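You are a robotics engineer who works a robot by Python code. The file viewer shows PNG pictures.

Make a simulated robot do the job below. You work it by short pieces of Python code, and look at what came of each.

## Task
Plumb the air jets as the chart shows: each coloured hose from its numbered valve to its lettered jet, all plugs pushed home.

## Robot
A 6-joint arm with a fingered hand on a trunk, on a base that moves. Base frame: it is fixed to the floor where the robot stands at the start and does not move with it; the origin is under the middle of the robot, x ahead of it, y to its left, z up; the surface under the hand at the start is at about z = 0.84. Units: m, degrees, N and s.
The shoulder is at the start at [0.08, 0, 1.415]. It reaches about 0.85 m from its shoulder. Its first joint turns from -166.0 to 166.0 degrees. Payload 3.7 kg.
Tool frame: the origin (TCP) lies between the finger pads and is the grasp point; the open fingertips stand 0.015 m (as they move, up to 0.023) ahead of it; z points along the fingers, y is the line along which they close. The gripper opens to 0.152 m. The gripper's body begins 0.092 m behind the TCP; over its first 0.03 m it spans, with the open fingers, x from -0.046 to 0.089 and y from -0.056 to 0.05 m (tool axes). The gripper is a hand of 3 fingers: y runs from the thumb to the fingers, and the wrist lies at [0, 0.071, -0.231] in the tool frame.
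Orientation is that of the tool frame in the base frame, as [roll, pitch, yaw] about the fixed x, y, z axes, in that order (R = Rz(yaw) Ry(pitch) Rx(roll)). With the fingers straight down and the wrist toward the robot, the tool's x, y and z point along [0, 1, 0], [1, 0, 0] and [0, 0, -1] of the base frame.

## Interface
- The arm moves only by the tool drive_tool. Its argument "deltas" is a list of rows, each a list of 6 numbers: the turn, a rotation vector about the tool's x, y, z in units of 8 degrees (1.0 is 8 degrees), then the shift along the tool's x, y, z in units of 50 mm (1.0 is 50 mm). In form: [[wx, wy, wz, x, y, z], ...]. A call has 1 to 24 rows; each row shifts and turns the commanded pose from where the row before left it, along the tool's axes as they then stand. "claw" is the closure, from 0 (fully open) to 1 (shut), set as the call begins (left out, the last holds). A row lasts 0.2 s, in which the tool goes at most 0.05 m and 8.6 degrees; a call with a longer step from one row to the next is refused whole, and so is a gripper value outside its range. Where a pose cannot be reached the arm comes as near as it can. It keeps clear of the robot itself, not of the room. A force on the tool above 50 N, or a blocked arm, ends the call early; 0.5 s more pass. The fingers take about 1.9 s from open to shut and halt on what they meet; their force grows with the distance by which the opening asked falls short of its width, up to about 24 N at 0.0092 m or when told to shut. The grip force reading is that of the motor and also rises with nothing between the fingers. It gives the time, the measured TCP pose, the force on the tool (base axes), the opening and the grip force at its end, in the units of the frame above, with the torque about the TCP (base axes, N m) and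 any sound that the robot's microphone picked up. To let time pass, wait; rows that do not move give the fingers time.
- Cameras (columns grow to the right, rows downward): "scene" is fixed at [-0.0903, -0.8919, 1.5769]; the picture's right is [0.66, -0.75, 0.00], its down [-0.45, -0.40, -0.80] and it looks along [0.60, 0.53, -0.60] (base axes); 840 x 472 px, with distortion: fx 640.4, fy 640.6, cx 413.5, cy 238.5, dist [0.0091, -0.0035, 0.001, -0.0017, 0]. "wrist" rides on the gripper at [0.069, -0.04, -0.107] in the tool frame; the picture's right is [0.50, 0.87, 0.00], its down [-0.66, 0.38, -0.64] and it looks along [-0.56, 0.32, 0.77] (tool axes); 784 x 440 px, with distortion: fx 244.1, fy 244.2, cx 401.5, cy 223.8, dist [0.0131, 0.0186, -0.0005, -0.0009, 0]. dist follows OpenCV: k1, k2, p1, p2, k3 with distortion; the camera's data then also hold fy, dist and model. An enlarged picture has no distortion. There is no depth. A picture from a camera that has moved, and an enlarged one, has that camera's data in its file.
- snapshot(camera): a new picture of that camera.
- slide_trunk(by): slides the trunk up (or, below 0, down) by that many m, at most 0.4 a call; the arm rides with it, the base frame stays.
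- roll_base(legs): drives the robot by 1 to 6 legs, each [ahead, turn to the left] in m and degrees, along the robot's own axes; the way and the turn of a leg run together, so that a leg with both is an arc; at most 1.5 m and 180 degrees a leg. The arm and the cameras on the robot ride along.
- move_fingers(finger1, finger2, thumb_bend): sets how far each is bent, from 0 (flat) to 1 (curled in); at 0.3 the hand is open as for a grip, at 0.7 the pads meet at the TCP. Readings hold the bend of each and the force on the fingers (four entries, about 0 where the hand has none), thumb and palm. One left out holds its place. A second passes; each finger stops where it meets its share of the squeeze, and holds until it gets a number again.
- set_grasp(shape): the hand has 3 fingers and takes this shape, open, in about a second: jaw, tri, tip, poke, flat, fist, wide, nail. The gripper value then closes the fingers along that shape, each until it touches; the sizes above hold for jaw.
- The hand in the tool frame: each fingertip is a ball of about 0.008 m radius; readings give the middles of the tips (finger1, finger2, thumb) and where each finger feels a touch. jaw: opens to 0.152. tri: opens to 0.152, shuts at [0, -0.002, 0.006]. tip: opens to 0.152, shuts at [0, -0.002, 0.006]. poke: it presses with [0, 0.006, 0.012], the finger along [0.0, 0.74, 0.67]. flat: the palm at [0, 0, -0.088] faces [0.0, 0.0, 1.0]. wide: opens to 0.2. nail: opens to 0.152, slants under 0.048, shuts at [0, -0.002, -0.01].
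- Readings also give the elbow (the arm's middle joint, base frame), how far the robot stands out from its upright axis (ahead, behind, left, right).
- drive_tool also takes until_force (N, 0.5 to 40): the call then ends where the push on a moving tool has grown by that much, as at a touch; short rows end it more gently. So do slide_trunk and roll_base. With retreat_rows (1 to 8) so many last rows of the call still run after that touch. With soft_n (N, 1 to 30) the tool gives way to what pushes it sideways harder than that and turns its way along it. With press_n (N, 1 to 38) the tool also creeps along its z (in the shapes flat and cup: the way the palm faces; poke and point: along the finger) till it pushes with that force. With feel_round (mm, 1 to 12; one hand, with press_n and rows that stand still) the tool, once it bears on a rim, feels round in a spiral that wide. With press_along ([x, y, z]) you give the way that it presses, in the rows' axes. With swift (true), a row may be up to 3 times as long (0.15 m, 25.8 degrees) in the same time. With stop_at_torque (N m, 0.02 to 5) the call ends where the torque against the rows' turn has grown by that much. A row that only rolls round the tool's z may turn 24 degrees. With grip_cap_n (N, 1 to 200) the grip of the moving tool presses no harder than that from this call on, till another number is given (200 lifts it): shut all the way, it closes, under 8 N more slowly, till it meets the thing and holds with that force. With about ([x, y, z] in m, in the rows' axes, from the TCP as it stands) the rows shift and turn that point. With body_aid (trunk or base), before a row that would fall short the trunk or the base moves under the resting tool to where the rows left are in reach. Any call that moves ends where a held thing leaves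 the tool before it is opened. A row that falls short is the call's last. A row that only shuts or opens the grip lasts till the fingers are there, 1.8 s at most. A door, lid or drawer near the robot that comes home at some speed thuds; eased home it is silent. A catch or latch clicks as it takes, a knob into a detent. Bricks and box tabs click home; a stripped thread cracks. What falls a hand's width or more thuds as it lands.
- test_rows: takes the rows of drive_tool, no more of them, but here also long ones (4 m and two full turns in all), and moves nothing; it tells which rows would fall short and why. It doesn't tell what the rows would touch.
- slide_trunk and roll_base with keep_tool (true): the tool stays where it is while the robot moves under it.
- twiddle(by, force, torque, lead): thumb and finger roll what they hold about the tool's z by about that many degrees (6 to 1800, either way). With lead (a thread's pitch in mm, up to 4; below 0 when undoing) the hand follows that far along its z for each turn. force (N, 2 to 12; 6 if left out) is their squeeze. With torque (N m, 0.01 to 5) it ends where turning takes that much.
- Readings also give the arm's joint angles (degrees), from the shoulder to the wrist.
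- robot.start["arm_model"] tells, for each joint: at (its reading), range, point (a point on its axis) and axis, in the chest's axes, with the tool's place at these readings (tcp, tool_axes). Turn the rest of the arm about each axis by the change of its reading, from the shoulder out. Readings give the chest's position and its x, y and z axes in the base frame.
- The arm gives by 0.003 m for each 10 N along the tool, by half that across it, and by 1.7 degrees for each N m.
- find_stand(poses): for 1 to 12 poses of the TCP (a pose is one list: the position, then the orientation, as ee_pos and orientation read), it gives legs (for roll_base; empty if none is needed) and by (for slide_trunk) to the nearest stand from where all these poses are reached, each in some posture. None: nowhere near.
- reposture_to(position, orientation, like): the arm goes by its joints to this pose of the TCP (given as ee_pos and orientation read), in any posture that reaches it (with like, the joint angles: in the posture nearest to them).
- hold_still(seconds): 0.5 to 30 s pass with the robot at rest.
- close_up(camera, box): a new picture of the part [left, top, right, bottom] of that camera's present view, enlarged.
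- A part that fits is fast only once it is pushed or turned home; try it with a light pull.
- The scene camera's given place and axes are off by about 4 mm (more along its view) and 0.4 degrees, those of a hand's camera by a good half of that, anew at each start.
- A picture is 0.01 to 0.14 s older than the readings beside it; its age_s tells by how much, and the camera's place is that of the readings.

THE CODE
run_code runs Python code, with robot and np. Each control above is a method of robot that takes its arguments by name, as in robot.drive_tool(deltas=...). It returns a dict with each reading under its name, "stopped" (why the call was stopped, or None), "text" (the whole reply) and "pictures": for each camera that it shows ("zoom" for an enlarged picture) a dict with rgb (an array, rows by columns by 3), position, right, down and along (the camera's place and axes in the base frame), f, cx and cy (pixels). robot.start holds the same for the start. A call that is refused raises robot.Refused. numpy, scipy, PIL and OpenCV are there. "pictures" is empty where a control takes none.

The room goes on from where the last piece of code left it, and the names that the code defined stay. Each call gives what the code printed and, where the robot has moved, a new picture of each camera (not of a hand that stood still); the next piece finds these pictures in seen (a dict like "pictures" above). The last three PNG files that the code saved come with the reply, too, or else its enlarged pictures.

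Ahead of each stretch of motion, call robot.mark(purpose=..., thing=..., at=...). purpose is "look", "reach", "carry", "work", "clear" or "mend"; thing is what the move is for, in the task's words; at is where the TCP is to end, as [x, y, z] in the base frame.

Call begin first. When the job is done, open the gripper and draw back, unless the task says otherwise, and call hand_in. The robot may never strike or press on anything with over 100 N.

Request:
begin()

```text
The code runs in /workdir/runs/start0.
time_s: 0.0
ee_pos: [0.3549, -0.4828, 1.0559]
orientation: [180.0, 0.0, 90.0]
force: [-0.1, -0.6, -0.7]
wrist_torque: [-0.03, -0.01, 0.02]
grip_width: 0.1517
finger_force: 0.1
shape: jaw
bend: [0.3, 0.3, 0.3]
finger forces: [0.0, 0.0, 0.0, 0.0, 0.1, 0.0]
fingertips: [[0.0733, 0.0427, 0.0058], [-0.0726, 0.0425, 0.0057], [0.0004, -0.0832, 0.0054]]
joint angles: [54.4, 72.8, 0.0, 11.4, -33.1, -107.1, -57.9]
elbow: [0.2763, -0.2726, 1.3464]
trunk travel left (down, up): [-0.775, 0.065]
robot x, y, heading: [0.0023, 0.0003, -0.0]
stands out: [0.486, 0.268, 0.304, 0.568]
chest position: [0.0008, -0.0001, 1.4146]
chest axes: [[1.0, 0.0, 0.0], [0.0, 1.0, 0.0002], [0.0, -0.0002, 1.0]]
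at 0 s; pictures: scene, wrist
```

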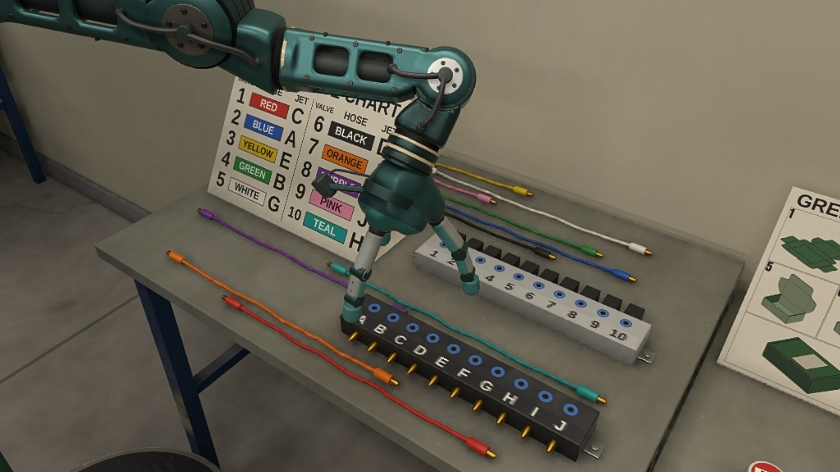

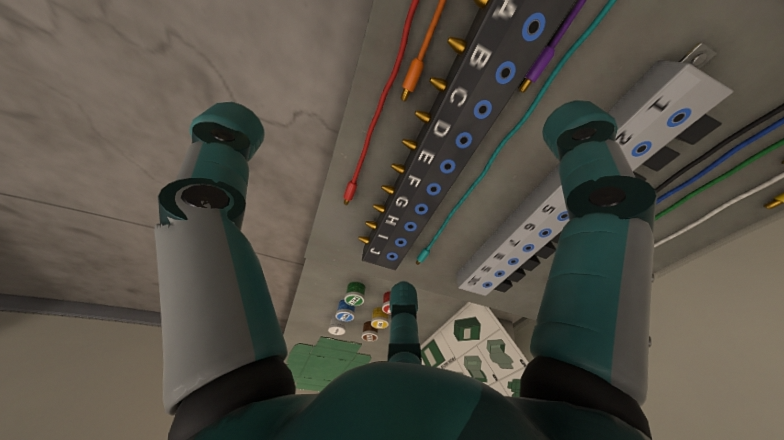

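```python
import numpy as np, cv2, json, os
from PIL import Image
print(robot.start.keys())
for k,v in robot.start.items():
    if k!='pictures': print(k, v)
for k,v in robot.start['pictures'].items():
    print(k,{a:b for a,b in v.items() if a!='rgb'})
r=robot.close_up(camera='scene', box=[190,60,450,270])
Image.fromarray(r['pictures']['zoom']['rgb']).save('a.png')
print({a:b for a,b in r['pictures']['zoom'].items() if a!='rgb'}, r['pictures']['zoom']['rgb'].shape)
r=robot.close_up(camera='scene', box=[400,140,680,380])
Image.fromarray(r['pictures']['zoom']['rgb']).save('b.png')
r=robot.close_up(camera='scene', box=[320,270,640,472])
Image.fromarray(r['pictures']['zoom']['rgb']).save('c.png')
```

```text
dict_keys(['stopped', 'text', 'time_s', 'ee_pos', 'orientation', 'force', 'wrist_torque', 'grip_width', 'finger_force', 'shape', 'bend', 'finger forces', 'fingertips', 'joint angles', 'elbow', 'trunk travel left (down, up)', 'robot x, y, heading', 'stands out', 'chest position', 'chest axes', 'pictures', 'arm_model'])
stopped None
text time_s: 0.0
ee_pos: [0.3549, -0.4828, 1.0559]
orientation: [180.0, 0.0, 90.0]
force: [-0.1, -0.6, -0.7]
wrist_torque: [-0.03, -0.01, 0.02]
grip_width: 0.1517
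finger_force: 0.1
shape: jaw
bend: [0.3, 0.3, 0.3]
finger forces: [0.0, 0.0, 0.0, 0.0, 0.1, 0.0]
fingertips: [[0.0733, 0.0427, 0.0058], [-0.0726, 0.0425, 0.0057], [0.0004, -0.0832, 0.0054]]
joint angles: [54.4, 72.8, 0.0, 11.4, -33.1, -107.1, -57.9]
elbow: [0.2763, -0.2726, 1.3464]
trunk travel left (down, up): [-0.775, 0.065]
robot x, y, heading: [0.0023, 0.0003, -0.0]
stands out: [0.486, 0.268, 0.304, 0.568]
chest position: [0.0008, -0.0001, 1.4146]
chest axes: [[1.0, 0.0, 0.0], [0.0, 1.0, 0.0002], [0.0, -0.0002, 1.0]]
time_s 0.0
ee_pos [0.3549, -0.4828, 1.0559]
orientation [180.0, 0.0, 90.0]
force [-0.1, -0.6, -0.7]
wrist_torque [-0.03, -0.01, 0.02]
grip_width 0.1517
finger_force 0.1
shape jaw
bend [0.3, 0.3, 0.3]
finger forces [0.0, 0.0, 0.0, 0.0, 0.1, 0.0]
fingertips [[0.0733, 0.0427, 0.0058], [-0.0726, 0.0425, 0.0057], [0.0004, -0.0832, 0.0054]]
joint angles [54.4, 72.8, 0.0, 11.4, -33.1, -107.1, -57.9]
elbow [0.2763, -0.2726, 1.3464]
trunk travel left (down, up) [-0.775, 0.065]
robot x, y, heading [0.0023, 0.0003, -0.0]
stands out [0.486, 0.268, 0.304, 0.568]
chest position [0.0008, -0.0001, 1.4146]
chest axes [[1.0, 0.0, 0.0], [0.0, 1.0, 0.0002], [0.0, -0.0002, 1.0]]
arm_model {'at': [54.43, 72.84, 0.0, 11.4, -33.14, -107.14, -57.86], 'range': [[-164.0, 164.0], [-66.0, 124.0], [0.0, 0.0], [2.0, 147.0], [-164.0, 164.0], [-115.0, 55.0], [-172.0, 172.0]], 'point': [[0.08, 0.0003, 0.0983], [0.08, 0.0003, 0.0001], [0.1369, -0.0793, -0.0301], [0.2757, -0.2734, -0.0671], [0.3221, -0.3383, -0.1104], [0.4251, -0.4823, -0.1282], [0.3802, -0.4824, -0.1819]], 'axis': [[0.0, -0.0002, -1.0], [-0.8134, -0.5818, 0.0001], [0.0, 0.0, 0.0], [-0.8134, -0.5818, 0.0001], [0.5788, -0.8093, -0.1003], [-0.6491, -0.5317, 0.544], [-0.6422, -0.0002, -0.7665]], 'slides': [False, False, False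, False, False, False, False], 'tcp': [0.3546, -0.4824, -0.3589], 'tool_axes': [[0.0001, 1.0, -0.0004], [1.0, -0.0001, 0.0008], [0.0008, -0.0004, -1.0]]}
scene {'position': array([-0.0903, -0.8919,  1.5769]), 'right': array([ 0.6646, -0.7472,  0.    ]), 'down': array([-0.4501, -0.4003, -0.7982]), 'along': array([ 0.5965,  0.5305, -0.6024]), 'f': 640.4, 'cx': 413.5, 'cy': 238.5, 'fy': 640.6, 'dist': array([ 0.0091, -0.0035,  0.001 , -0.0017,  0.    ]), 'model': 'radial', 'age_s': 0.042}
wrist {'position': array([ 0.3149, -0.4123,  1.1625]), 'right': array([8.662e-01, 4.997e-01, 5.000e-04]), 'down': array([ 0.3827, -0.664 ,  0.6424]), 'along': array([ 0.3213, -0.5563, -0.7663]), 'f': 244.1, 'cx': 401.5, 'cy': 223.8, 'fy': 244.2, 'dist': array([ 0.0131,  0.0186, -0.0005, -0.0009,  0.    ]), 'model': 'radial', 'age_s': 0.04}
{'position': array([-0.0903, -0.8919,  1.5769]), 'right': array([ 0.6646, -0.7472,  0.    ]), 'down': array([-0.4501, -0.4003, -0.7982]), 'along': array([ 0.5965,  0.5305, -0.6024]), 'f': 1446.6, 'cx': 630.3, 'cy': 403.1, 'age_s': 0.042} (475, 840, 3)
at 0 s; pictures: a.png, b.png, c.png
```

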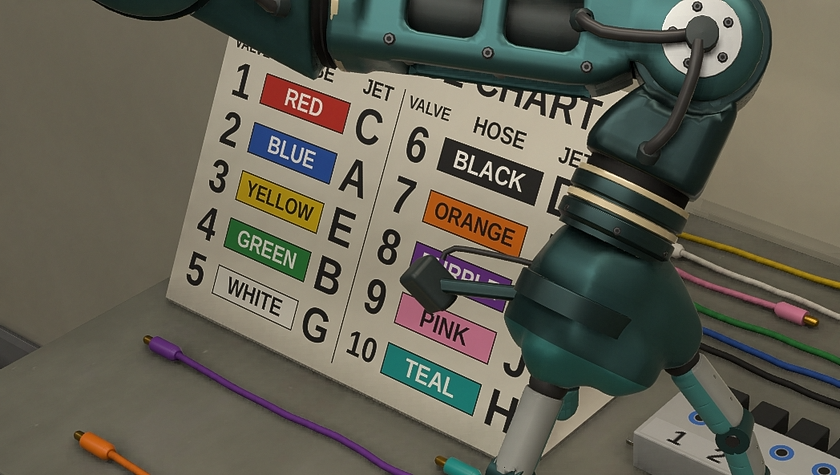

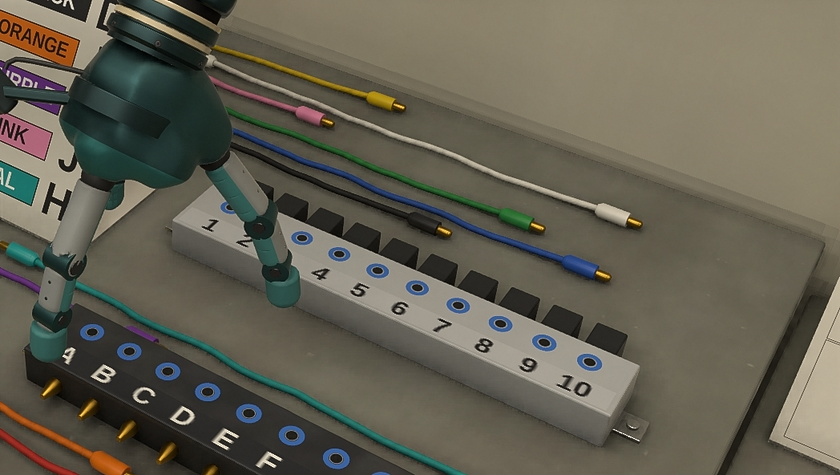

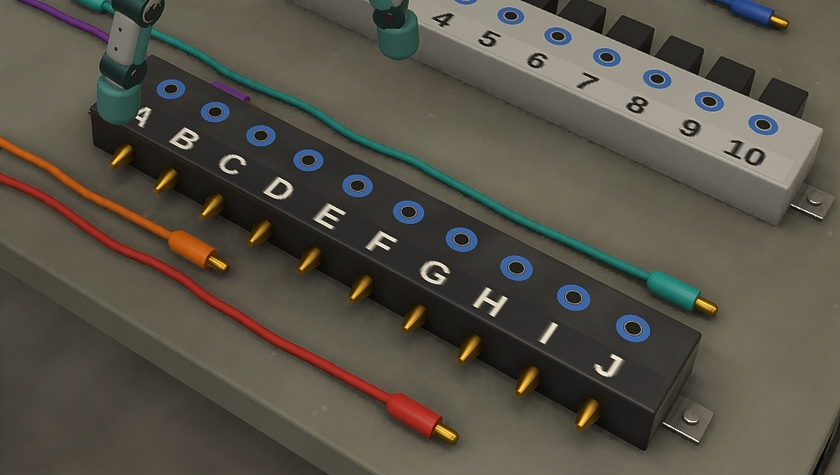

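```python
import time
from scipy.spatial.transform import Rotation as Rot
np.set_printoptions(precision=4, suppress=True, linewidth=160)
def ray(c,u,v):
    f=c['f']; fy=c.get('fy',f)
    if 'dist' in c and c['dist'] is not None:
        K=np.array([[f,0,c['cx']],[0,fy,c['cy']],[0,0,1.]])
        x,y=cv2.undistortPoints(np.array([[[u,v]]],float),K,np.array(c['dist'],float))[0,0]
    else:
        x=(u-c['cx'])/f; y=(v-c['cy'])/fy
    d=np.array(c['right'])*x+np.array(c['down'])*y+np.array(c['along'])
    return np.array(c['position'],float), d/np.linalg.norm(d)
def onz(c,u,v,z):
    p,d=ray(c,u,v); return p+d*(z-p[2])/d[2]
def proj(c,P):
    P=np.atleast_2d(P)-np.array(c['position'])
    X=np.stack([P@c['right'],P@c['down'],P@c['along']],1)
    f=c['f']; fy=c.get('fy',f)
    K=np.array([[f,0,c['cx']],[0,fy,c['cy']],[0,0,1.]])
    D=np.array(c['dist'],float) if c.get('dist') is not None else np.zeros(5)
    uv,_=cv2.projectPoints(X.reshape(-1,1,3),np.zeros(3),np.zeros(3),K,D)
    return uv.reshape(-1,2)
def tri(obs):
    A=np.zeros((3,3));b=np.zeros(3);rs=[]
    for c,u,v in obs:
        p,d=ray(c,u,v);M=np.eye(3)-np.outer(d,d);A+=M;b+=M@p;rs.append((p,M))
    X=np.linalg.solve(A,b)
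    return X,[np.linalg.norm(M@(X-p)) for p,M in rs]
def zoom(cam,box,name=None):
    r=robot.close_up(camera=cam,box=[int(round(x)) for x in box]); c=r['pictures']['zoom']
    if name: Image.fromarray(c['rgb']).save(name)
    return c
S0=robot.start['pictures']['scene']; W0=robot.start['pictures']['wrist']
z1=zoom('wrist',[340,0,620,160],'a.png')
z2=zoom('wrist',[320,140,600,300],'b.png')
z3=zoom('wrist',[560,20,784,280],'c.png')
for z in (z1,z2,z3): print(z['f'],z['cx'],z['cy'],z['rgb'].shape)
```

```text
695.2 174.6 620.7 (443, 784, 3)
678.1 232.9 231.9 (443, 784, 3)
428.3 -0.1 345.5 (443, 784, 3)
at 0 s; pictures: a.png, b.png, c.png
```

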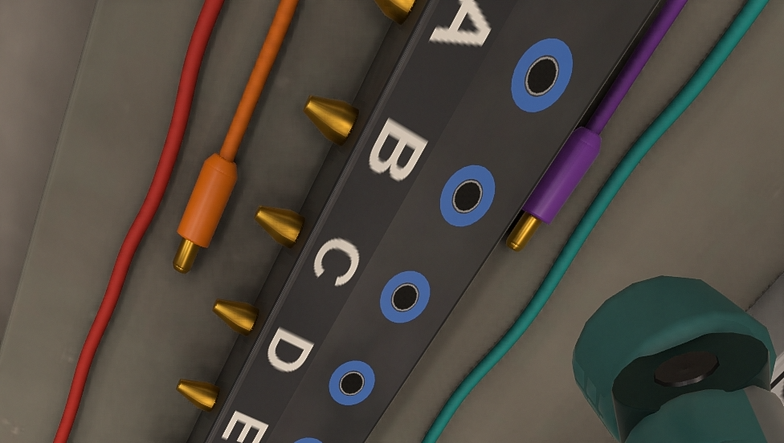

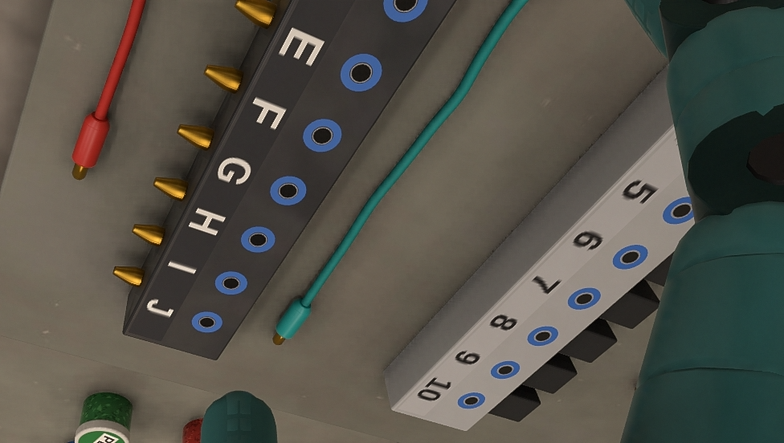

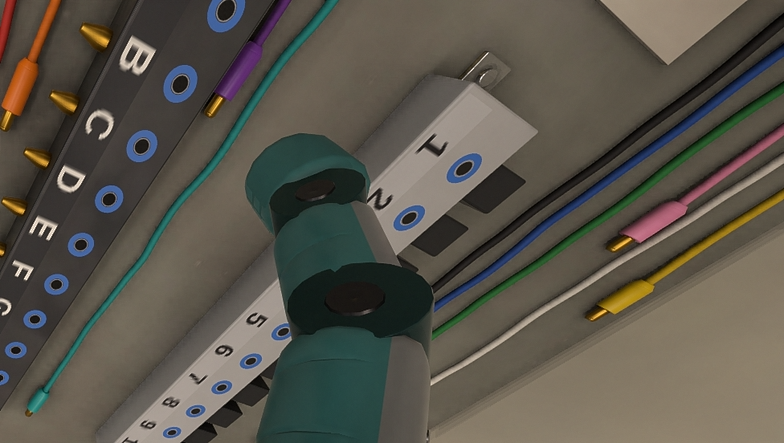

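```python
def rings(c,minA=60):
    im=c['rgb']; hsv=cv2.cvtColor(im,cv2.COLOR_RGB2HSV)
    m=((hsv[...,0]>98)&(hsv[...,0]<118)&(hsv[...,1]>95)&(hsv[...,2]>70)).astype(np.uint8)
    cs,h=cv2.findContours(m,cv2.RETR_CCOMP,cv2.CHAIN_APPROX_NONE)
    out=[]
    for i,k in enumerate(cs):
        if h[0][i][3]==-1 and h[0][i][2]!=-1 and cv2.contourArea(k)>minA and len(k)>8:
            e=cv2.fitEllipse(k); A=np.pi*e[1][0]*e[1][1]/4
            if abs(cv2.contourArea(k)/A-1)<0.05: out.append((e[0][0],e[0][1],e[1][0],e[1][1]))
    return out
zs1=zoom('scene',[350,290,480,380]); zs2=zoom('scene',[460,350,600,430]); zs3=zoom('scene',[440,240,570,310]); zs4=zoom('scene',[530,270,660,340])
for nm,z in (('s1',zs1),('s2',zs2),('s3',zs3),('s4',zs4),('z1',z1),('z2',z2),('z3',z3)):
    print(nm)
    for e in sorted(rings(z),key=lambda e:-onz(z,e[0],e[1],0.88)[1]): print(np.round(e,1), onz(z,e[0],e[1],0.88))
```

```text
s1
[204.9  93.9  43.9  63.9] [ 0.4228 -0.3526  0.88  ]
[304.1 145.2  45.5  64.6] [ 0.4266 -0.3897  0.88  ]
[406.6 198.4  47.2  65.6] [ 0.4303 -0.4269  0.88  ]
[513.  253.4  48.9  66.7] [ 0.434 -0.464  0.88 ]
[623.2 310.5  50.7  68.4] [ 0.4377 -0.5011  0.88  ]
[737.5 369.6  52.3  69.8] [ 0.4414 -0.5382  0.88  ]
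s2
[93.7 59.8 59.  79. ] [ 0.4415 -0.5382  0.88  ]
[227.4 129.1  60.9  80.9] [ 0.4452 -0.5752  0.88  ]
[366.3 201.1  62.7  83.3] [ 0.4488 -0.6123  0.88  ]
[510.6 276.   64.5  85.7] [ 0.4525 -0.6493  0.88  ]
[660.7 353.7  66.3  88.9] [ 0.4562 -0.6863  0.88  ]
s3
[260.7 141.7  42.9  69.7] [ 0.6301 -0.406   0.88  ]
[382.2 194.1  44.   71.2] [ 0.6338 -0.4431  0.88  ]
[507.5 248.3  45.4  72.6] [ 0.6374 -0.4803  0.88  ]
[637.  304.2  46.7  74.4] [ 0.641  -0.5173  0.88  ]
[770.7 362.   48.   76.1] [ 0.6447 -0.5544  0.88  ]
s4
[ 55.8 110.8  46.6  74.4] [ 0.6412 -0.5173  0.88  ]
[189.6 168.5  47.7  76.2] [ 0.6448 -0.5544  0.88  ]
[327.8 228.2  49.1  78.1] [ 0.6485 -0.5914  0.88  ]
[470.8 289.7  50.3  80.4] [ 0.6522 -0.6284  0.88  ]
[618.7 353.5  51.4  82.9] [ 0.6558 -0.6654  0.88  ]
z1
[541.5  74.7  54.   79. ] [ 0.4212 -0.3614  0.88  ]
[467.1 195.3  49.1  65.4] [ 0.4249 -0.3976  0.88  ]
[404.6 296.6  44.7  55.2] [ 0.4288 -0.4339  0.88  ]
[351.4 382.5  41.5  48.6] [ 0.4325 -0.4701  0.88  ]
z2
[360.7  72.2  36.2  42.3] [ 0.4364 -0.5064  0.88  ]
[629.8 256.6  20.2  35.2] [ 0.6353 -0.5219  0.88  ]
[321.9 135.   32.1  38.8] [ 0.4401 -0.5426  0.88  ]
[583.7 298.1  18.3  32.5] [ 0.639 -0.558  0.88 ]
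[287.9 190.3  28.9  36.2] [ 0.4439 -0.5789  0.88  ]
[542.2 335.7  16.9  30. ] [ 0.6428 -0.5942  0.88  ]
[257.5 239.1  25.7  33.7] [ 0.4476 -0.6151  0.88  ]
[504.7 369.5  15.6  27.8] [ 0.6465 -0.6303  0.88  ]
[230.6 282.5  23.1  32. ] [ 0.4513 -0.6512  0.88  ]
[471.  400.1  13.8  26.4] [ 0.6503 -0.6663  0.88  ]
[206.6 321.7  20.4  30. ] [ 0.4552 -0.6875  0.88  ]
z3
[463.7 167.9  19.4  39.3] [ 0.6161 -0.3411  0.88  ]
[408.7 217.6  17.8  34.1] [ 0.6198 -0.3772  0.88  ]
[179.9  83.3  30.2  39.7] [ 0.4248 -0.3976  0.88  ]
[141.5 145.8  27.1  33.6] [ 0.4287 -0.4339  0.88  ]
[108.7 198.6  25.6  29.8] [ 0.4323 -0.47    0.88  ]
[ 80.7 244.4  22.6  26.7] [ 0.4363 -0.5063  0.88  ]
[250.4 360.7  12.1  21.9] [ 0.6348 -0.5217  0.88  ]
[ 55.8 284.   20.1  24.6] [ 0.4398 -0.5425  0.88  ]
[221.3 387.   11.   19.9] [ 0.6385 -0.5577  0.88  ]
[ 34.6 318.9  18.2  23.2] [ 0.4437 -0.5786  0.88  ]
[195.1 410.6  10.   18.2] [ 0.6421 -0.5938  0.88  ]
[ 15.2 349.6  15.9  21.2] [ 0.4472 -0.6148  0.88  ]
[171.5 432.    9.3  17. ] [ 0.6459 -0.6299  0.88  ]
at 0 s; pictures: 009_zoom.png, 010_zoom.png, 011_zoom.png
```

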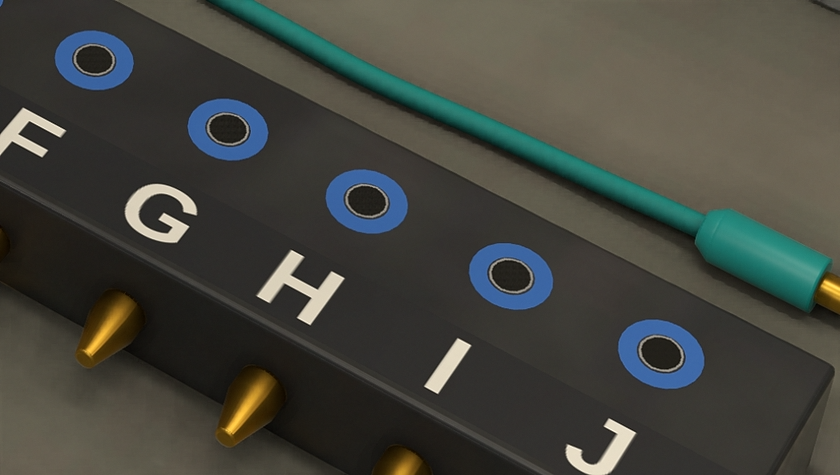

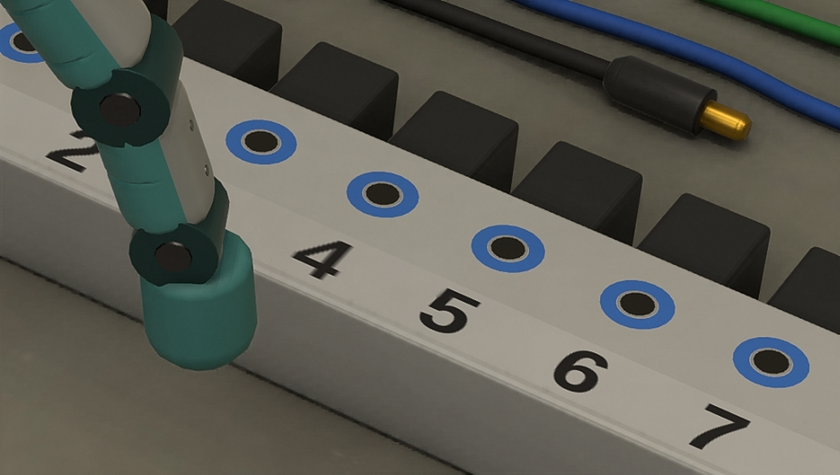

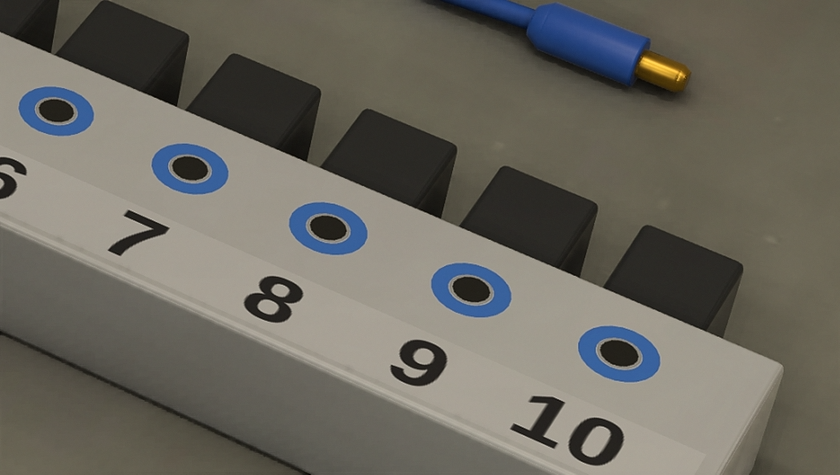

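```python
def topdown(c,z,x0=0.2,x1=1.0,y0=-0.85,y1=0.25,res=0.001,grid=True):
    xs=np.arange(x1,x0,-res); ys=np.arange(y1,y0,-res)
    X,Y=np.meshgrid(xs,ys,indexing='ij')
    P=np.stack([X.ravel(),Y.ravel(),np.full(X.size,z)],1)-np.array(c['position'])
    a=P@c['right'];b=P@c['down'];d=P@c['along']
    d=np.where(d>1e-3,d,np.nan)
    x=a/d;y=b/d
    if c.get('dist') is not None:
        k1,k2,p1,p2,k3=c['dist'];r2=x*x+y*y;s=1+k1*r2+k2*r2*r2+k3*r2**3
        x,y=x*s+2*p1*x*y+p2*(r2+2*x*x),y*s+p1*(r2+2*y*y)+2*p2*x*y
    u=np.nan_to_num(x*c['f']+c['cx'],nan=-9).reshape(X.shape).astype(np.float32);v=np.nan_to_num(y*c.get('fy',c['f'])+c['cy'],nan=-9).reshape(X.shape).astype(np.float32)
    im=cv2.remap(c['rgb'],u,v,cv2.INTER_CUBIC).copy()
    if grid:
        for gx in np.arange(np.ceil(x0*10)/10,x1,0.1):
            r=int(round((x1-gx)/res)); cv2.line(im,(0,r),(12,r),(255,255,0),1); cv2.putText(im,'%.1f'%gx,(14,r+4),0,0.4,(255,255,0),1)
            for gy in np.arange(np.ceil(y0*10)/10,y1,0.1):
                cv2.drawMarker(im,(int(round((y1-gy)/res)),r),(255,255,0),cv2.MARKER_CROSS,5,1)
        for gy in np.arange(np.ceil(y0*10)/10,y1,0.1):
            q=int(round((y1-gy)/res)); cv2.putText(im,'%.1f'%gy,(q-14,12),0,0.4,(255,255,0),1)
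    return im
Image.fromarray(topdown(S0,0.845)).save('a.png')
zb=zoom('scene',[440,410,530,472],'b.png')
zc=zoom('scene',[140,180,340,320],'c.png')
```

```text
at 0 s; pictures: a.png, b.png, c.png
```

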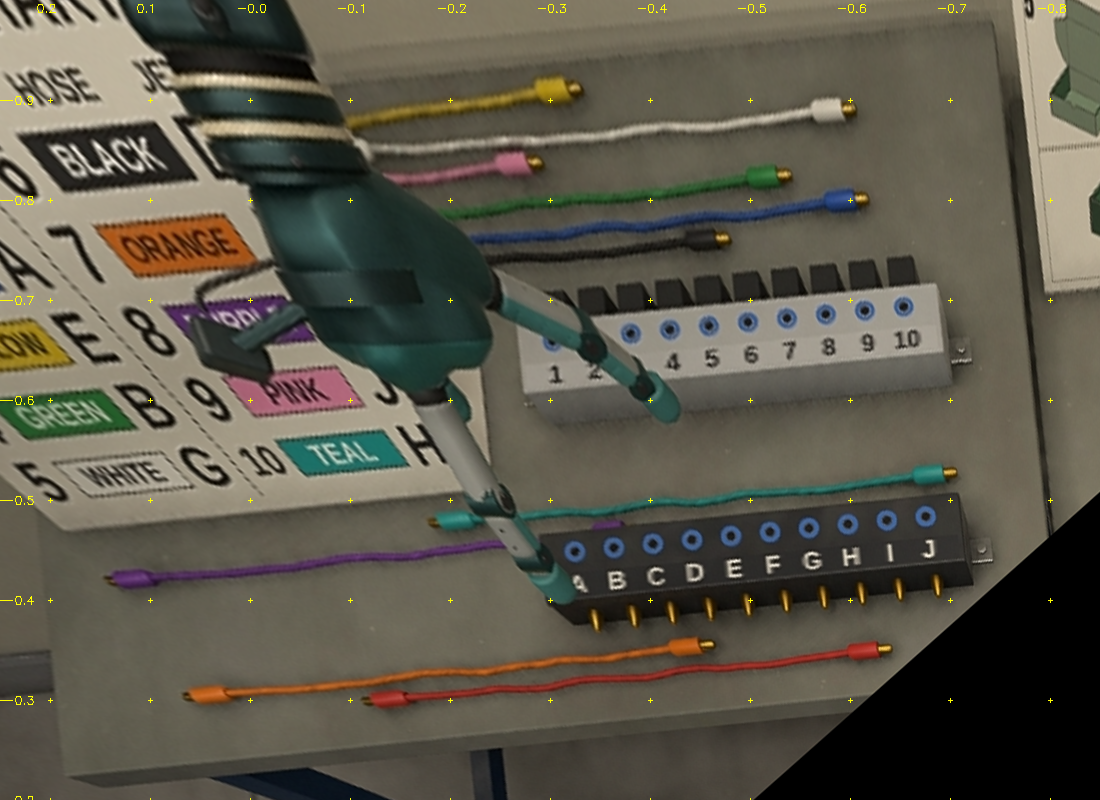

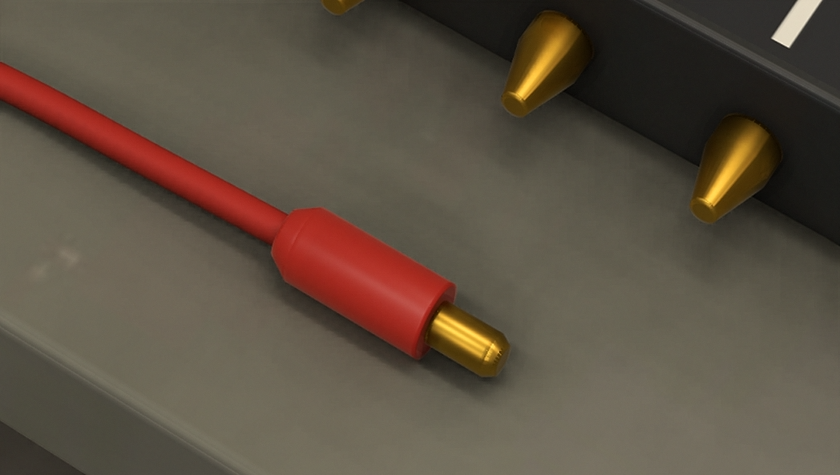

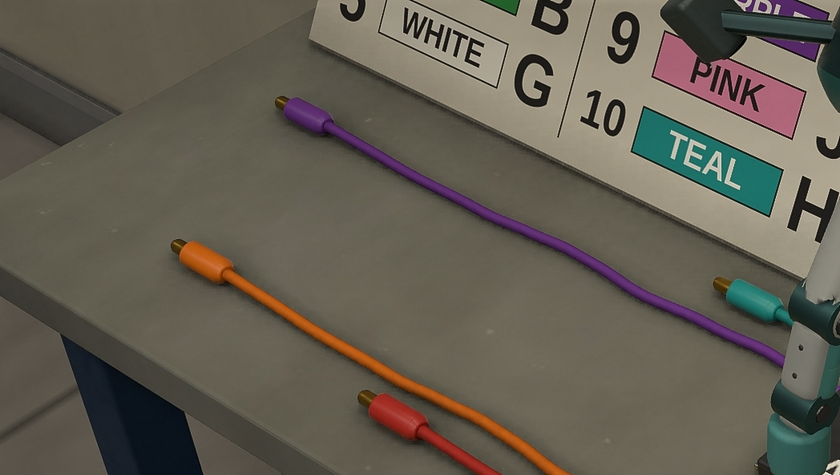

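```python
za=zoom('scene',[0,230,420,472],'a.png')
zh=zoom('scene',[270,150,550,340],'b.png')
zw=zoom('wrist',[130,70,480,400],'c.png')
for u,v in [(75,468),(110,456),(150,451),(190,456),(220,468)]:
    print([onz(S0,u,v,z)[:2] for z in (0.2,0.3,0.4,0.6)])
print('table corner',onz(S0,95,247,0.84),onz(S0,745,259,0.84),onz(S0,660,460,0.84),onz(S0,400,440,0.84))
print('chart',onz(S0,208,189,0.84), onz(z3,668,65,0.842), onz(z3,600,0,0.842), onz(z3,748,0,0.842))
```

```text
[array([0.0455, 0.3201]), array([0.0357, 0.2321]), array([0.0258, 0.1441]), array([ 0.0061, -0.032 ])]
[array([0.1174, 0.2884]), array([0.1024, 0.2027]), array([0.0873, 0.117 ]), array([ 0.0571, -0.0545])]
[array([0.1896, 0.2279]), array([0.1692, 0.1466]), array([0.1489, 0.0653]), array([ 0.1083, -0.0974])]
[array([0.2468, 0.1416]), array([0.2224, 0.0666]), array([ 0.1979, -0.0085]), array([ 0.1489, -0.1586])]
[array([0.2761, 0.0585]), array([ 0.2495, -0.0105]), array([ 0.2228, -0.0795]), array([ 0.1696, -0.2176])]
table corner [0.2243 0.1847 0.84  ] [ 0.9972 -0.7383  0.84  ] [ 0.4948 -0.8038  0.84  ] [ 0.2909 -0.5287  0.84  ]
chart [0.48   0.1991 0.84  ] [ 0.6991 -0.2345  0.842 ] [ 0.621  -0.2427  0.842 ] [ 0.6958 -0.1995  0.842 ]
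at 0 s; pictures: a.png, b.png, c.png
```

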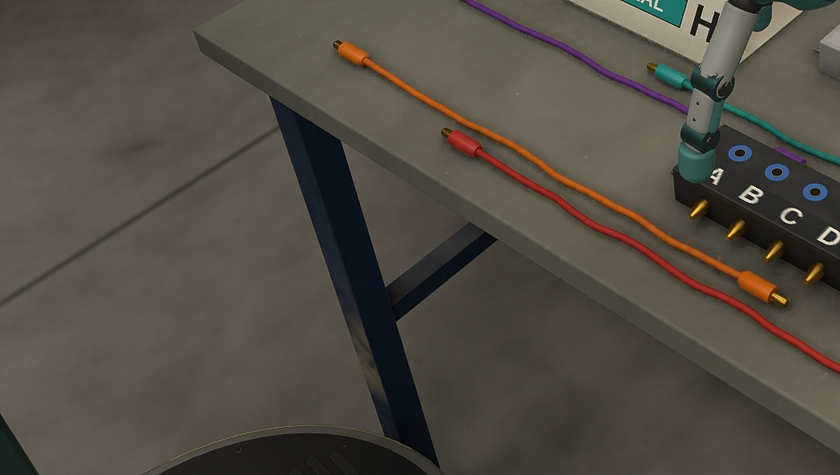

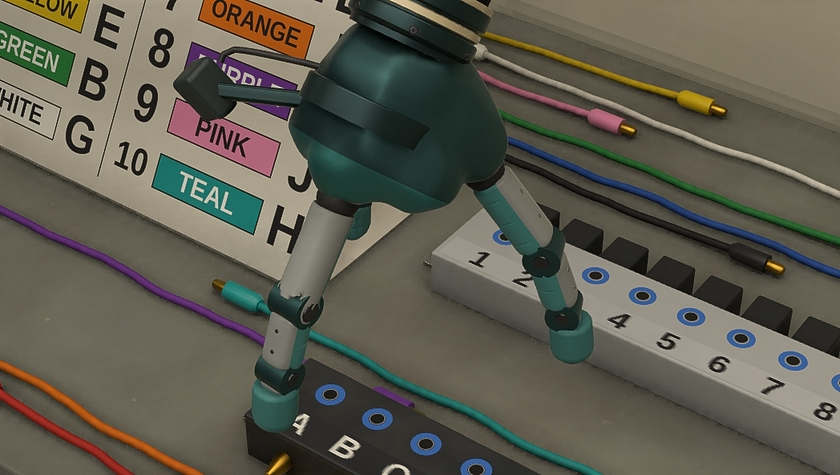

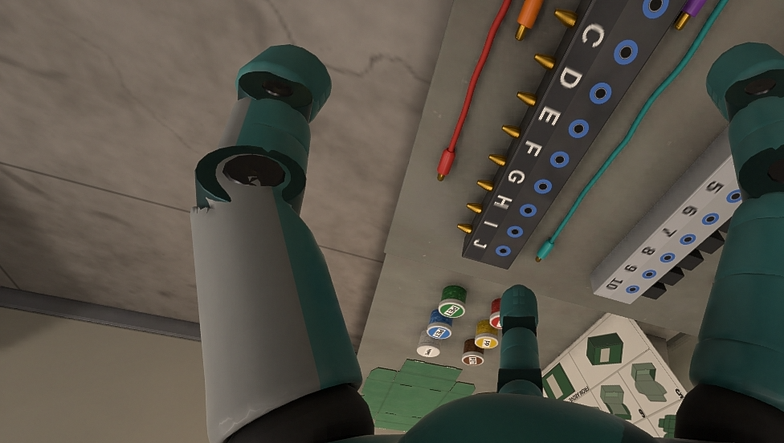

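```python
def Rof(r): return Rot.from_euler('xyz',r['orientation'],degrees=True).as_matrix()
st=robot.start; R0=Rof(st); p0=np.array(st['ee_pos'])
def onplane(c,u,v,P,n):
    p,d=ray(c,u,v); return p+d*((P-p)@n)/(d@n)
zt=zoom('scene',[330,205,410,330],'a.png')
def totool(P,R=R0,p=p0): return R.T@(P-p)
# camera offset estimated from the thumb tip
print('thumb tip px',proj(zh,p0+R0@np.array([0,-0.0832,0.0054])),'f2',proj(zh,p0+R0@np.array([-0.0726,0.0425,0.0057])))
for nm,(u,v),off in [('base',(335,207),0),('j1',(309,313),-0.011),('j2',(291,378),-0.009),('tipc',(275,413),0)]:
    print(nm,totool(onplane(zh,u,v,p0+R0@np.array([off,0,0]),R0[:,0])))
n2=R0@np.array([-0.5,-0.866,0]); e2=np.array([-0.866,0.5,0])
for nm,(u,v),off in [('base',(487,182),0),('j1',(543,263),0.011),('j2',(563,319),0.009),('tipc',(572,345),0)]:
    t=totool(onplane(zh,u,v,p0+n2*off,n2)); print(nm,t@e2,t[2])
for u,v in [(0,437),(18,470)]:
    print([onz(S0,u,v,z)[:2] for z in (0.3,0.5,0.7,0.9,1.1)])
AM=st['arm_model']
q0=np.array(AM['at']); PT=np.array(AM['point']); AX=np.array(AM['axis']); RNG=np.array(AM['range'])
print(np.array(AM['tool_axes']))
```

```text
thumb tip px [[289.3439 420.4932]] f2 [[576.0412 355.7309]]
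base [-0.     -0.0473 -0.0993]
j1 [-0.011  -0.0768 -0.0628]
j2 [-0.009  -0.0883 -0.0306]
tipc [-0.     -0.0916 -0.0055]
base 0.03759046558453959 -0.09300425420708369
j1 0.06663528823229506 -0.058751982055317065
j2 0.07742923976647192 -0.024850202068758872
tipc 0.08182760283132004 -0.0013742300684464975
[array([-0.0415,  0.4429]), array([-0.0492,  0.2338]), array([-0.0568,  0.0248]), array([-0.0645, -0.1843]), array([-0.0721, -0.3934])]
[array([-0.0502,  0.3221]), array([-0.0565,  0.1319]), array([-0.0628, -0.0582]), array([-0.0691, -0.2483]), array([-0.0753, -0.4385])]
[[ 0.0001  1.     -0.0004]
 [ 1.     -0.0001  0.0008]
 [ 0.0008 -0.0004 -1.    ]]
at 0 s; pictures: a.png
```

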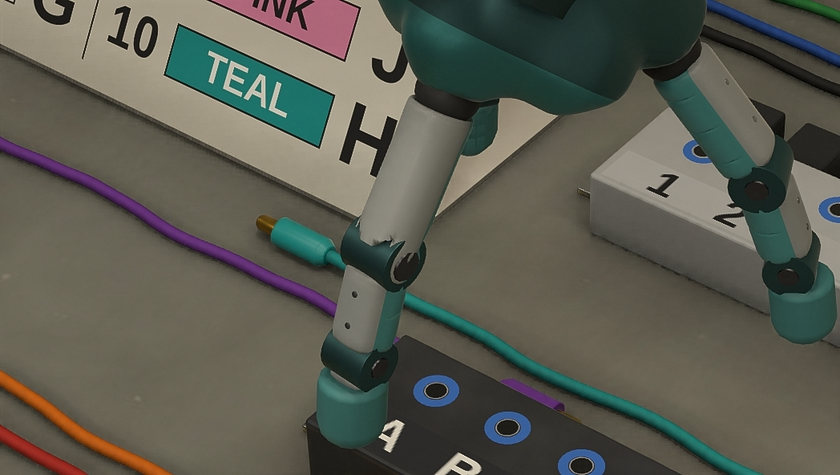

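```python
from scipy.optimize import least_squares
TA=np.array(AM['tool_axes']).T; TP=np.array(AM['tcp'])
U_,_,V_=np.linalg.svd(TA); TA=U_@V_
JI=[0,1,3,4,5,6]
AXn=AX.copy()
for i in JI: AXn[i]/=np.linalg.norm(AX[i])
def rod(a,t):
    K=np.array([[0,-a[2],a[1]],[a[2],0,-a[0]],[-a[1],a[0],0]]); return np.eye(3)+np.sin(t)*K+(1-np.cos(t))*K@K
def Rz(d): return rod(np.array([0,0,1.]),np.radians(d))
def fk(q,stn):
    # q: 7 readings; stn=(x,y,heading,chest z)
    R=Rz(stn[2]); t=np.array([stn[0],stn[1],stn[3]]); pts=[];axs=[]
    for i in JI:
        pts.append(R@PT[i]+t); axs.append(R@AXn[i])
        Ri=rod(AXn[i],np.radians(q[i]-q0[i])); t=t+R@(PT[i]-Ri@PT[i]); R=R@Ri
    return R@TP+t, R@TA, np.array(pts), np.array(axs)
def rv(R): return Rot.from_matrix(R).as_rotvec()
def ik(p,R,stn,qs,it=60,lim=True):
    q=np.array(qs,float)
    for k in range(it):
        pp,RR,pts,axs=fk(q,stn)
        e=np.r_[p-pp,0.25*rv(R@RR.T)]
        if np.linalg.norm(e)<2e-5: break
        J=np.vstack([np.cross(axs,pp-pts).T,0.25*axs.T])
        dq=J.T@np.linalg.solve(J@J.T+1e-5*np.eye(6),e); m=np.abs(dq).max()
        if m>0.3: dq*=0.3/m
        q[JI]+=np.degrees(dq)
        if lim: q=np.clip(q,RNG[:,0],RNG[:,1])
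    return q,np.linalg.norm(e)
WR=np.array([0,0.0706,-0.2306])
def ik_all(p,R,stn):
    out=[]
    w=p+R@WR; sh=Rz(stn[2])@np.array([0.08,0,0])+np.array([stn[0],stn[1],stn[3]])
    a=-(np.degrees(np.arctan2(w[1]-sh[1],w[0]-sh[0]))-stn[2]); a=(a+180)%360-180
    for q5 in (-120,0,120):
        for q6 in (-60,35):
            for q7 in (-120,0,120):
                q,e=ik(p,R,stn,[a,30,0,60,q5,q6,q7],it=40,lim=False)
                q=(q+180)%360-180
                if e<1e-4 and q[3]>-5 and abs(q[0]-a)<20 and not any(np.abs(q-o).max()<2 for o in out): out.append(q)
            if len(out)>=2: break
        if len(out)>=2: break
    return out
def margin(q): return min(min(q[i]-RNG[i,0],RNG[i,1]-q[i]) for i in JI)
def stn_of(r): return (r['robot x, y, heading'][0],r['robot x, y, heading'][1],r['robot x, y, heading'][2],r['chest position'][2])
print(fk(q0,stn_of(st))[:3])
# ring observations
JN='ABCDEFGHIJ'
def label(z,zz=0.872):
    out=[]
    for e in rings(z):
        P=onz(z,e[0],e[1],zz)
        if P[0]<0.53: k=int(round((-P[1]-0.352)/0.0374)); out.append((0,k,e[0],e[1]))
        else: k=int(round((-P[1]-0.331)/0.0374)); out.append((1,k,e[0],e[1]))
    return out
for z in (zs1,zs2,zs3,zs4,z1,z2,z3): print(sorted([(a,b) for a,b,_,_ in label(z)]))
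```

```text
(array([ 0.3569, -0.4821,  1.0557]), array([[ 0.0001,  1.    ,  0.0008],
       [ 1.    , -0.0001, -0.0004],
       [-0.0004,  0.0008, -1.    ]]), array([[ 0.0823,  0.0006,  1.5129],
       [ 0.0823,  0.0006,  1.4147],
       [ 0.278 , -0.2731,  1.3475],
       [ 0.3244, -0.338 ,  1.3042],
       [ 0.4274, -0.482 ,  1.2864],
       [ 0.3825, -0.4821,  1.2327]]))
[(0, 0), (0, 1), (0, 2), (0, 3), (0, 4), (0, 5)]
[(0, 5), (0, 6), (0, 7), (0, 8), (0, 9)]
[(1, 2), (1, 3), (1, 4), (1, 5), (1, 6)]
[(1, 5), (1, 6), (1, 7), (1, 8), (1, 9)]
[(0, 0), (0, 1), (0, 2), (0, 3)]
[(0, 4), (0, 5), (0, 6), (0, 7), (0, 8), (0, 9), (1, 5), (1, 6), (1, 7), (1, 8), (1, 9)]
[(0, 1), (0, 2), (0, 3), (0, 4), (0, 5), (0, 6), (0, 7), (1, 0), (1, 1), (1, 5), (1, 6), (1, 7), (1, 8)]
at 0 s; pictures: none, as the robot has not moved
```

```python
def stn_of(r):
    c=r['chest position']; ax=np.array(r['chest axes'])
    return (c[0],c[1],np.degrees(np.arctan2(ax[0][1],ax[0][0])),c[2])
def camR(c):
    M=np.stack([c['right'],c['down'],c['along']],1); U,_,V=np.linalg.svd(M); return U@V
def corr(c,d):
    R=camR(c); Rn=R@Rot.from_rotvec(d[3:6]).as_matrix()
    o=dict(c); o['position']=np.array(c['position'])+R@d[:3]; o['right'],o['down'],o['along']=Rn[:,0],Rn[:,1],Rn[:,2]; return o
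def sock(x,b,k):
    bx,by,bz,a=x[4*b:4*b+4]; return np.array([bx+(k-4.5)*x[8]*np.sin(a),by-(k-4.5)*x[8]*np.cos(a),bz])
OBS=[]   # (kind, view id, cam, list)
def addobs(kind,vid,z,L=None):
    L=label(z) if L is None else L
    if L: OBS.append((kind,vid,{a:b for a,b in z.items() if a!='rgb'},L))
for z in (zs1,zs2,zs3,zs4): addobs('s',0,z)
for z in (z1,z2,z3): addobs('w',0,z)
def ba(verbose=True):
    vids=sorted({o[1] for o in OBS if o[0]=='w'})
    def res(x):
        r=[]
        for kind,vid,c,L in OBS:
            if kind=='s': cc=corr(c,x[9:15])
            else:
                j=21+6*vids.index(vid); cc=corr(c,x[15:21]+x[j:j+6])
            uv=proj(cc,np.array([sock(x,b,k) for b,k,_,_ in L]))
            r.append(((uv-np.array([[u,v] for _,_,u,v in L]))/0.5).ravel())
        r.append(x[9:12]/np.array([.003,.003,.005])); r.append(x[12:15]/np.radians(0.3))
        r.append(x[15:18]/np.array([.0018,.0018,.003])); r.append(x[18:21]/np.radians(0.18))
        r.append(x[21:]/np.tile([.0004]*3+[np.radians(0.08)]*3,len(vids)))
        r.append([(x[2]-x[6])/0.002])
        return np.concatenate(r)
    x0=np.r_[0.443,-0.52,0.872,0.1,0.645,-0.5,0.872,0.1,0.0375,np.zeros(12+6*len(vids))]
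    s=least_squares(res,x0,x_scale=0.001,loss='soft_l1',f_scale=2)
    C=np.linalg.inv(s.jac.T@s.jac); sd=np.sqrt(np.diag(C))
    if verbose:
        print('blocks',s.x[:9],'\n sd',sd[:9]); print('scene',s.x[9:12],np.degrees(s.x[12:15])); print('wrist',s.x[15:18],np.degrees(s.x[18:21]),'sd',sd[15:18]); print('rms',np.sqrt(np.mean(s.fun**2)), 'views',np.abs(s.x[21:].reshape(-1,6)[:,:3]).max(), np.degrees(np.abs(s.x[21:].reshape(-1,6)[:,3:]).max()))
    return s.x
X=ba()
def SC(c): return corr(c,X[9:15])
def WC(c): return corr(c,X[15:21])
# shared points for table height
print('teal tip',tri([(SC(zb if False else S0),605.5,401.5),(WC(z2),278,341)]))
zo=zoom('scene',[350,350,420,400],'a.png'); ztl=zoom('scene',[310,245,380,295],'b.png'); ztr=zoom('scene',[560,370,630,420],'c.png')
```

```text
blocks [ 0.4401 -0.5255  0.8757  0.1029  0.6399 -0.5048  0.8752  0.1037  0.0372] 
 sd [0.0024 0.0021 0.0033 0.0028 0.0034 0.0024 0.0035 0.003  0.0003]
scene [0.0019 0.0011 0.0008] [-0.2784  0.1538 -0.1035]
wrist [ 0.     -0.0003 -0.0021] [-0.0243 -0.004   0.0598] sd [0.0017 0.0017 0.0025]
rms 0.28758211241484427 views 3.556391929805091e-05 0.011680070913140371
teal tip (array([ 0.5253, -0.7131,  0.8463]), [np.float64(2.998804056880438e-05), np.float64(2.998804056883693e-05)])
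at 0 s; pictures: a.png, b.png, c.png
```

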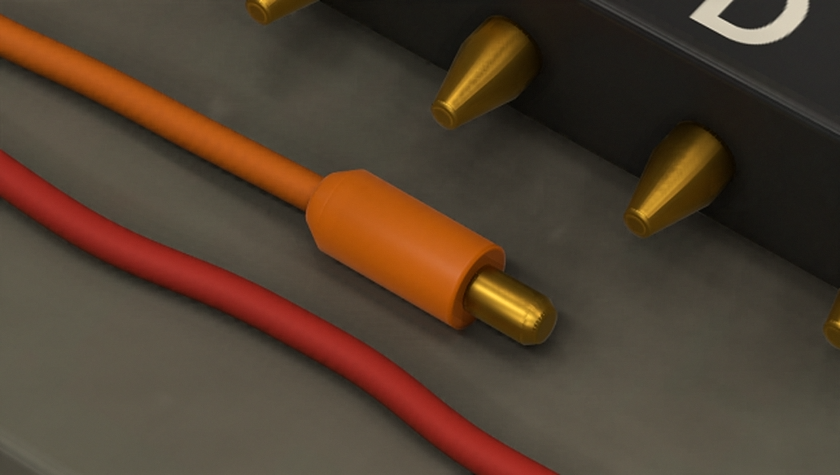

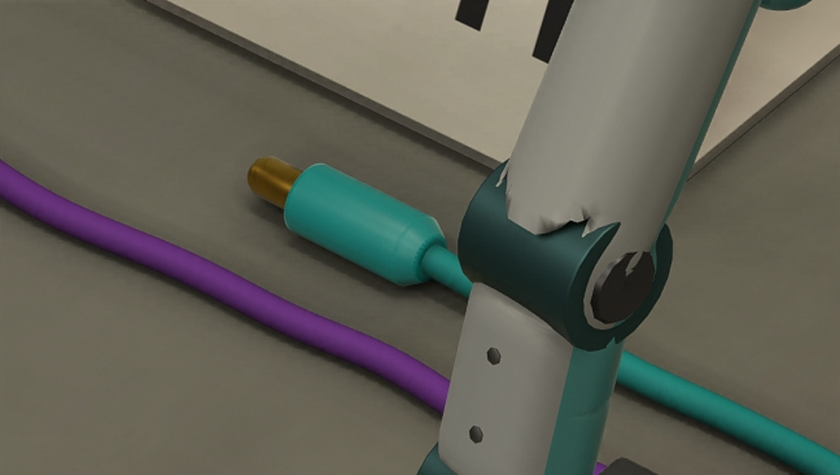

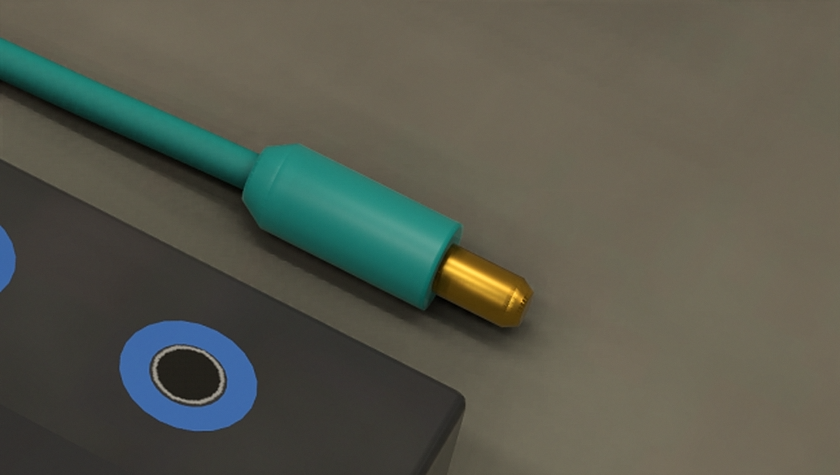

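```python
from scipy.ndimage import map_coordinates, gaussian_filter, gaussian_filter1d
DIM=dict(Rb=0.007,Lb=0.033,Lt=0.005,Rt=0.0048,Rp=0.004,Lp=0.0145,Lc=0.002,Rc=0.0025)
def basis(a):
    a=a/np.linalg.norm(a); t=np.array([0,0,1.]) if abs(a[2])<0.8 else np.array([1.,0,0])
    e1=np.cross(a,t); e1/=np.linalg.norm(e1); return e1,np.cross(a,e1)
PH=np.linspace(0,2*np.pi,48,endpoint=False)
def plug_pts(S,a,D,e=None):
    e1=(basis(a)[0] if e is None else e-a*(e@a)); e1=e1/np.linalg.norm(e1); e2=np.cross(a,e1)
    C=np.outer(np.cos(PH),e1)+np.outer(np.sin(PH),e2)
    body=np.vstack([S+a*s+C*r for s,r in ((-D['Lb'],D['Rt']),(-D['Lb']+D['Lt'],D['Rb']),(-0.0004,D['Rb']),(0,D['Rb']-0.0004))])
    pin=np.vstack([S+a*s+C*r for s,r in ((0,D['Rp']),(D['Lp']-D['Lc'],D['Rp']),(D['Lp'],D['Rc']))])
    return body,pin
def outline(c,S,a,D=None,step=5):
    D=D or DIM; e=basis(a)[0]; parts=plug_pts(S,a,D,e); uv=[proj(c,p) for p in parts]
    H=[cv2.convexHull(u.astype(np.float32),returnPoints=False).ravel() for u in uv]
    hose=proj(c,np.array([S-a*D['Lb'],S-a*(D['Lb']+0.01)])); sc=c['f']/((S-c['position'])@c['along'])
    out=[]
    for k in (0,1):
        h=H[k]; cen=uv[k][h].mean(0); other=uv[1-k][H[1-k]].astype(np.float32)
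        per=sum(np.linalg.norm(uv[k][h[i]]-uv[k][h[i-1]]) for i in range(len(h))); stp=max(per/70,1.5); acc=0
        for i in range(len(h)):
            A,B=uv[k][h[i-1]],uv[k][h[i]]; L=np.linalg.norm(B-A)
            if L<1e-6: continue
            n=np.array([(B-A)[1],-(B-A)[0]])/L
            if n@((A+B)/2-cen)<0: n=-n
            while acc<L:
                t=acc/L; p=A+(B-A)*t; acc+=stp
                if cv2.pointPolygonTest(other,(float(p[0]),float(p[1])),True)>-0.0003*sc: continue
                if k==0:
                    d=hose[1]-hose[0]; tt=np.clip((p-hose[0])@d/(d@d),0,1)
                    if np.linalg.norm(p-hose[0]-tt*d)<0.0036*sc: continue
                out.append((k,h[i-1],h[i],t,p,n))
            acc-=L
    return out,e,sc,[uv[k][H[k]] for k in (0,1)]
def feat(c):
    if '_F' not in c:
        im=gaussian_filter(c['rgb'].astype(float),(1,1,0))+6
        s=im.sum(2,keepdims=True); c['_F']=np.dstack([im/s*3.0,0.55*np.log(s)])
    return c['_F']
def edges(c,S,a,D,rng,skip=None):
    O,e,sc,H=outline(c,S,a,D); F=feat(c); n=max(3,int(rng*sc)); res=[]
    ins=max(2,int(0.0008*sc)); ts=np.arange(-n-ins,n+ins+1,1.0)
    refs=[]
    for k in (0,1):
        m=np.zeros(F.shape[:2],np.uint8); cv2.fillConvexPoly(m,H[k].astype(np.int32),1)
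        if k==1: cv2.fillConvexPoly(m,H[0].astype(np.int32),0)
        refs.append(np.median(F[m>0],0) if m.sum()>10 else np.zeros(4))
    if c.get('ref') is not None: refs[0]=c['ref']
    for k,i,j,t,p,nn in O:
        P=p+np.outer(ts,nn)
        if P.min()<1 or P[:,0].max()>F.shape[1]-2 or P[:,1].max()>F.shape[0]-2: continue
        if c.get('mask') is not None and c['mask'][int(p[1]),int(p[0])]: continue
        v=np.stack([map_coordinates(F[...,q],[P[:,1],P[:,0]],order=1) for q in range(4)],1)
        g=np.linalg.norm(np.gradient(v,axis=0),axis=1); g=gaussian_filter1d(g,max(0.6,0.00015*sc))
        if k==1: ok=np.clip((v[:,0]-v[:,2]-0.35)/0.3,0,1)*(v[:,1]>v[:,2]+0.1)
        else: ok=np.exp(-(np.linalg.norm((v-refs[0])*[1,1,1,0.45],axis=1)/0.38)**2)
        idx=np.arange(ins,len(ts)-ins); scv=g[idx]*ok[idx-ins]*(1.15-ok[idx+ins])*np.exp(-0.5*(ts[idx]/(1.2*n))**2)
        b=idx[np.argmax(scv)]
        if scv.max()*sc<25 or ok[b-ins]<0.3: continue
        while 1<b<len(ts)-2 and max(g[b-1],g[b+1])>g[b]: b+=1 if g[b+1]>g[b-1] else -1
        den=g[b-1]-2*g[b]+g[b+1]; off=0.5*(g[b-1]-g[b+1])/den if den<0 else 0
        res.append((k,i,j,t,p+nn*(ts[b]+np.clip(off,-1,1)),nn))
    return res,e,sc
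def fitplug(cams,fun,x0,prior=None,rngs=(0.004,0.003,0.002,0.0012,0.0008,0.0006)):
    # fun(x)->(S,a,D)
    x=np.array(x0,float)
    for rng in rngs:
        S,a,D=fun(x); E=[edges(c,S,a,D,rng) for c in cams]
        def res(x):
            S,a,D=fun(x); r=[np.zeros(1)]
            for c,(L,e,sc) in zip(cams,E):
                if not L: continue
                uv=[proj(c,p) for p in plug_pts(S,a,D,e)]
                r.append(np.array([((uv[k][i]*(1-t)+uv[k][j]*t)-p)@n for k,i,j,t,p,n in L])/sc/0.0004)
            if prior: r.append(prior(x))
            return np.concatenate(r)
        s=least_squares(res,x,x_scale='jac',loss='cauchy',f_scale=max(0.6,rng/0.0016)); x=s.x
    return x,dict(n=[len(e[0]) for e in E],med=np.median(np.abs(s.fun))*0.4,E=E)
def overlay(c,S,a,D=None,E=None,crop=True,size=420):
    O,e,sc,H=outline(c,S,a,D); im=c['rgb'].copy()
    cen=proj(c,S-a*0.009)[0]; h=0.04*sc; k=size/(2*h)
    M=np.array([[k,0,size/2-k*cen[0]],[0,k,size/2-k*cen[1]]]); im=cv2.warpAffine(im,M,(size,size),flags=cv2.INTER_CUBIC)
    T=lambda p:(np.asarray(p)@M[:,:2].T+M[:,2])
    for h_ in H: cv2.polylines(im,[np.round(T(h_)*16).astype(np.int32)],True,(255,255,255),1,cv2.LINE_AA,4)
    if E:
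        for L in E[0]: cv2.circle(im,tuple(np.round(T(L[4])).astype(int)),1,(255,0,255),-1)
    return im
def adir(yaw,pitch=0): return np.array([np.cos(yaw)*np.cos(pitch),np.sin(yaw)*np.cos(pitch),np.sin(pitch)])
zwo=zoom('wrist',[380,50,450,110])
cams=[SC(zo),WC(zwo)]
S_=onz(cams[0],478,287,0.847)
ks=list(DIM)
def fun(x): return x[:3],adir(x[3],x[4]),dict(zip(ks,x[5:]))
d0=np.array([DIM[k] for k in ks])
x,info=fitplug(cams,fun,np.r_[S_,np.radians(-84),0,d0],prior=lambda x:(x[5:]-d0)/0.002)
print(x[:3],np.degrees(x[3:5]),dict(zip(ks,np.round(x[5:],4))),info['n'],info['med'])
Image.fromarray(np.hstack([overlay(c,*fun(x),E=e) for c,e in zip(cams,info['E'])])).save('a.png')
```

```text
[ 0.3521 -0.4618  0.8461] [-83.9401  -0.2492] {'Rb': np.float64(0.007), 'Lb': np.float64(0.0302), 'Lt': np.float64(0.004), 'Rt': np.float64(0.0047), 'Rp': np.float64(0.0039), 'Lp': np.float64(0.013), 'Lc': np.float64(0.002), 'Rc': np.float64(0.0021)} [103, 112] 0.05006414924695018
at 0 s; pictures: a.png
```

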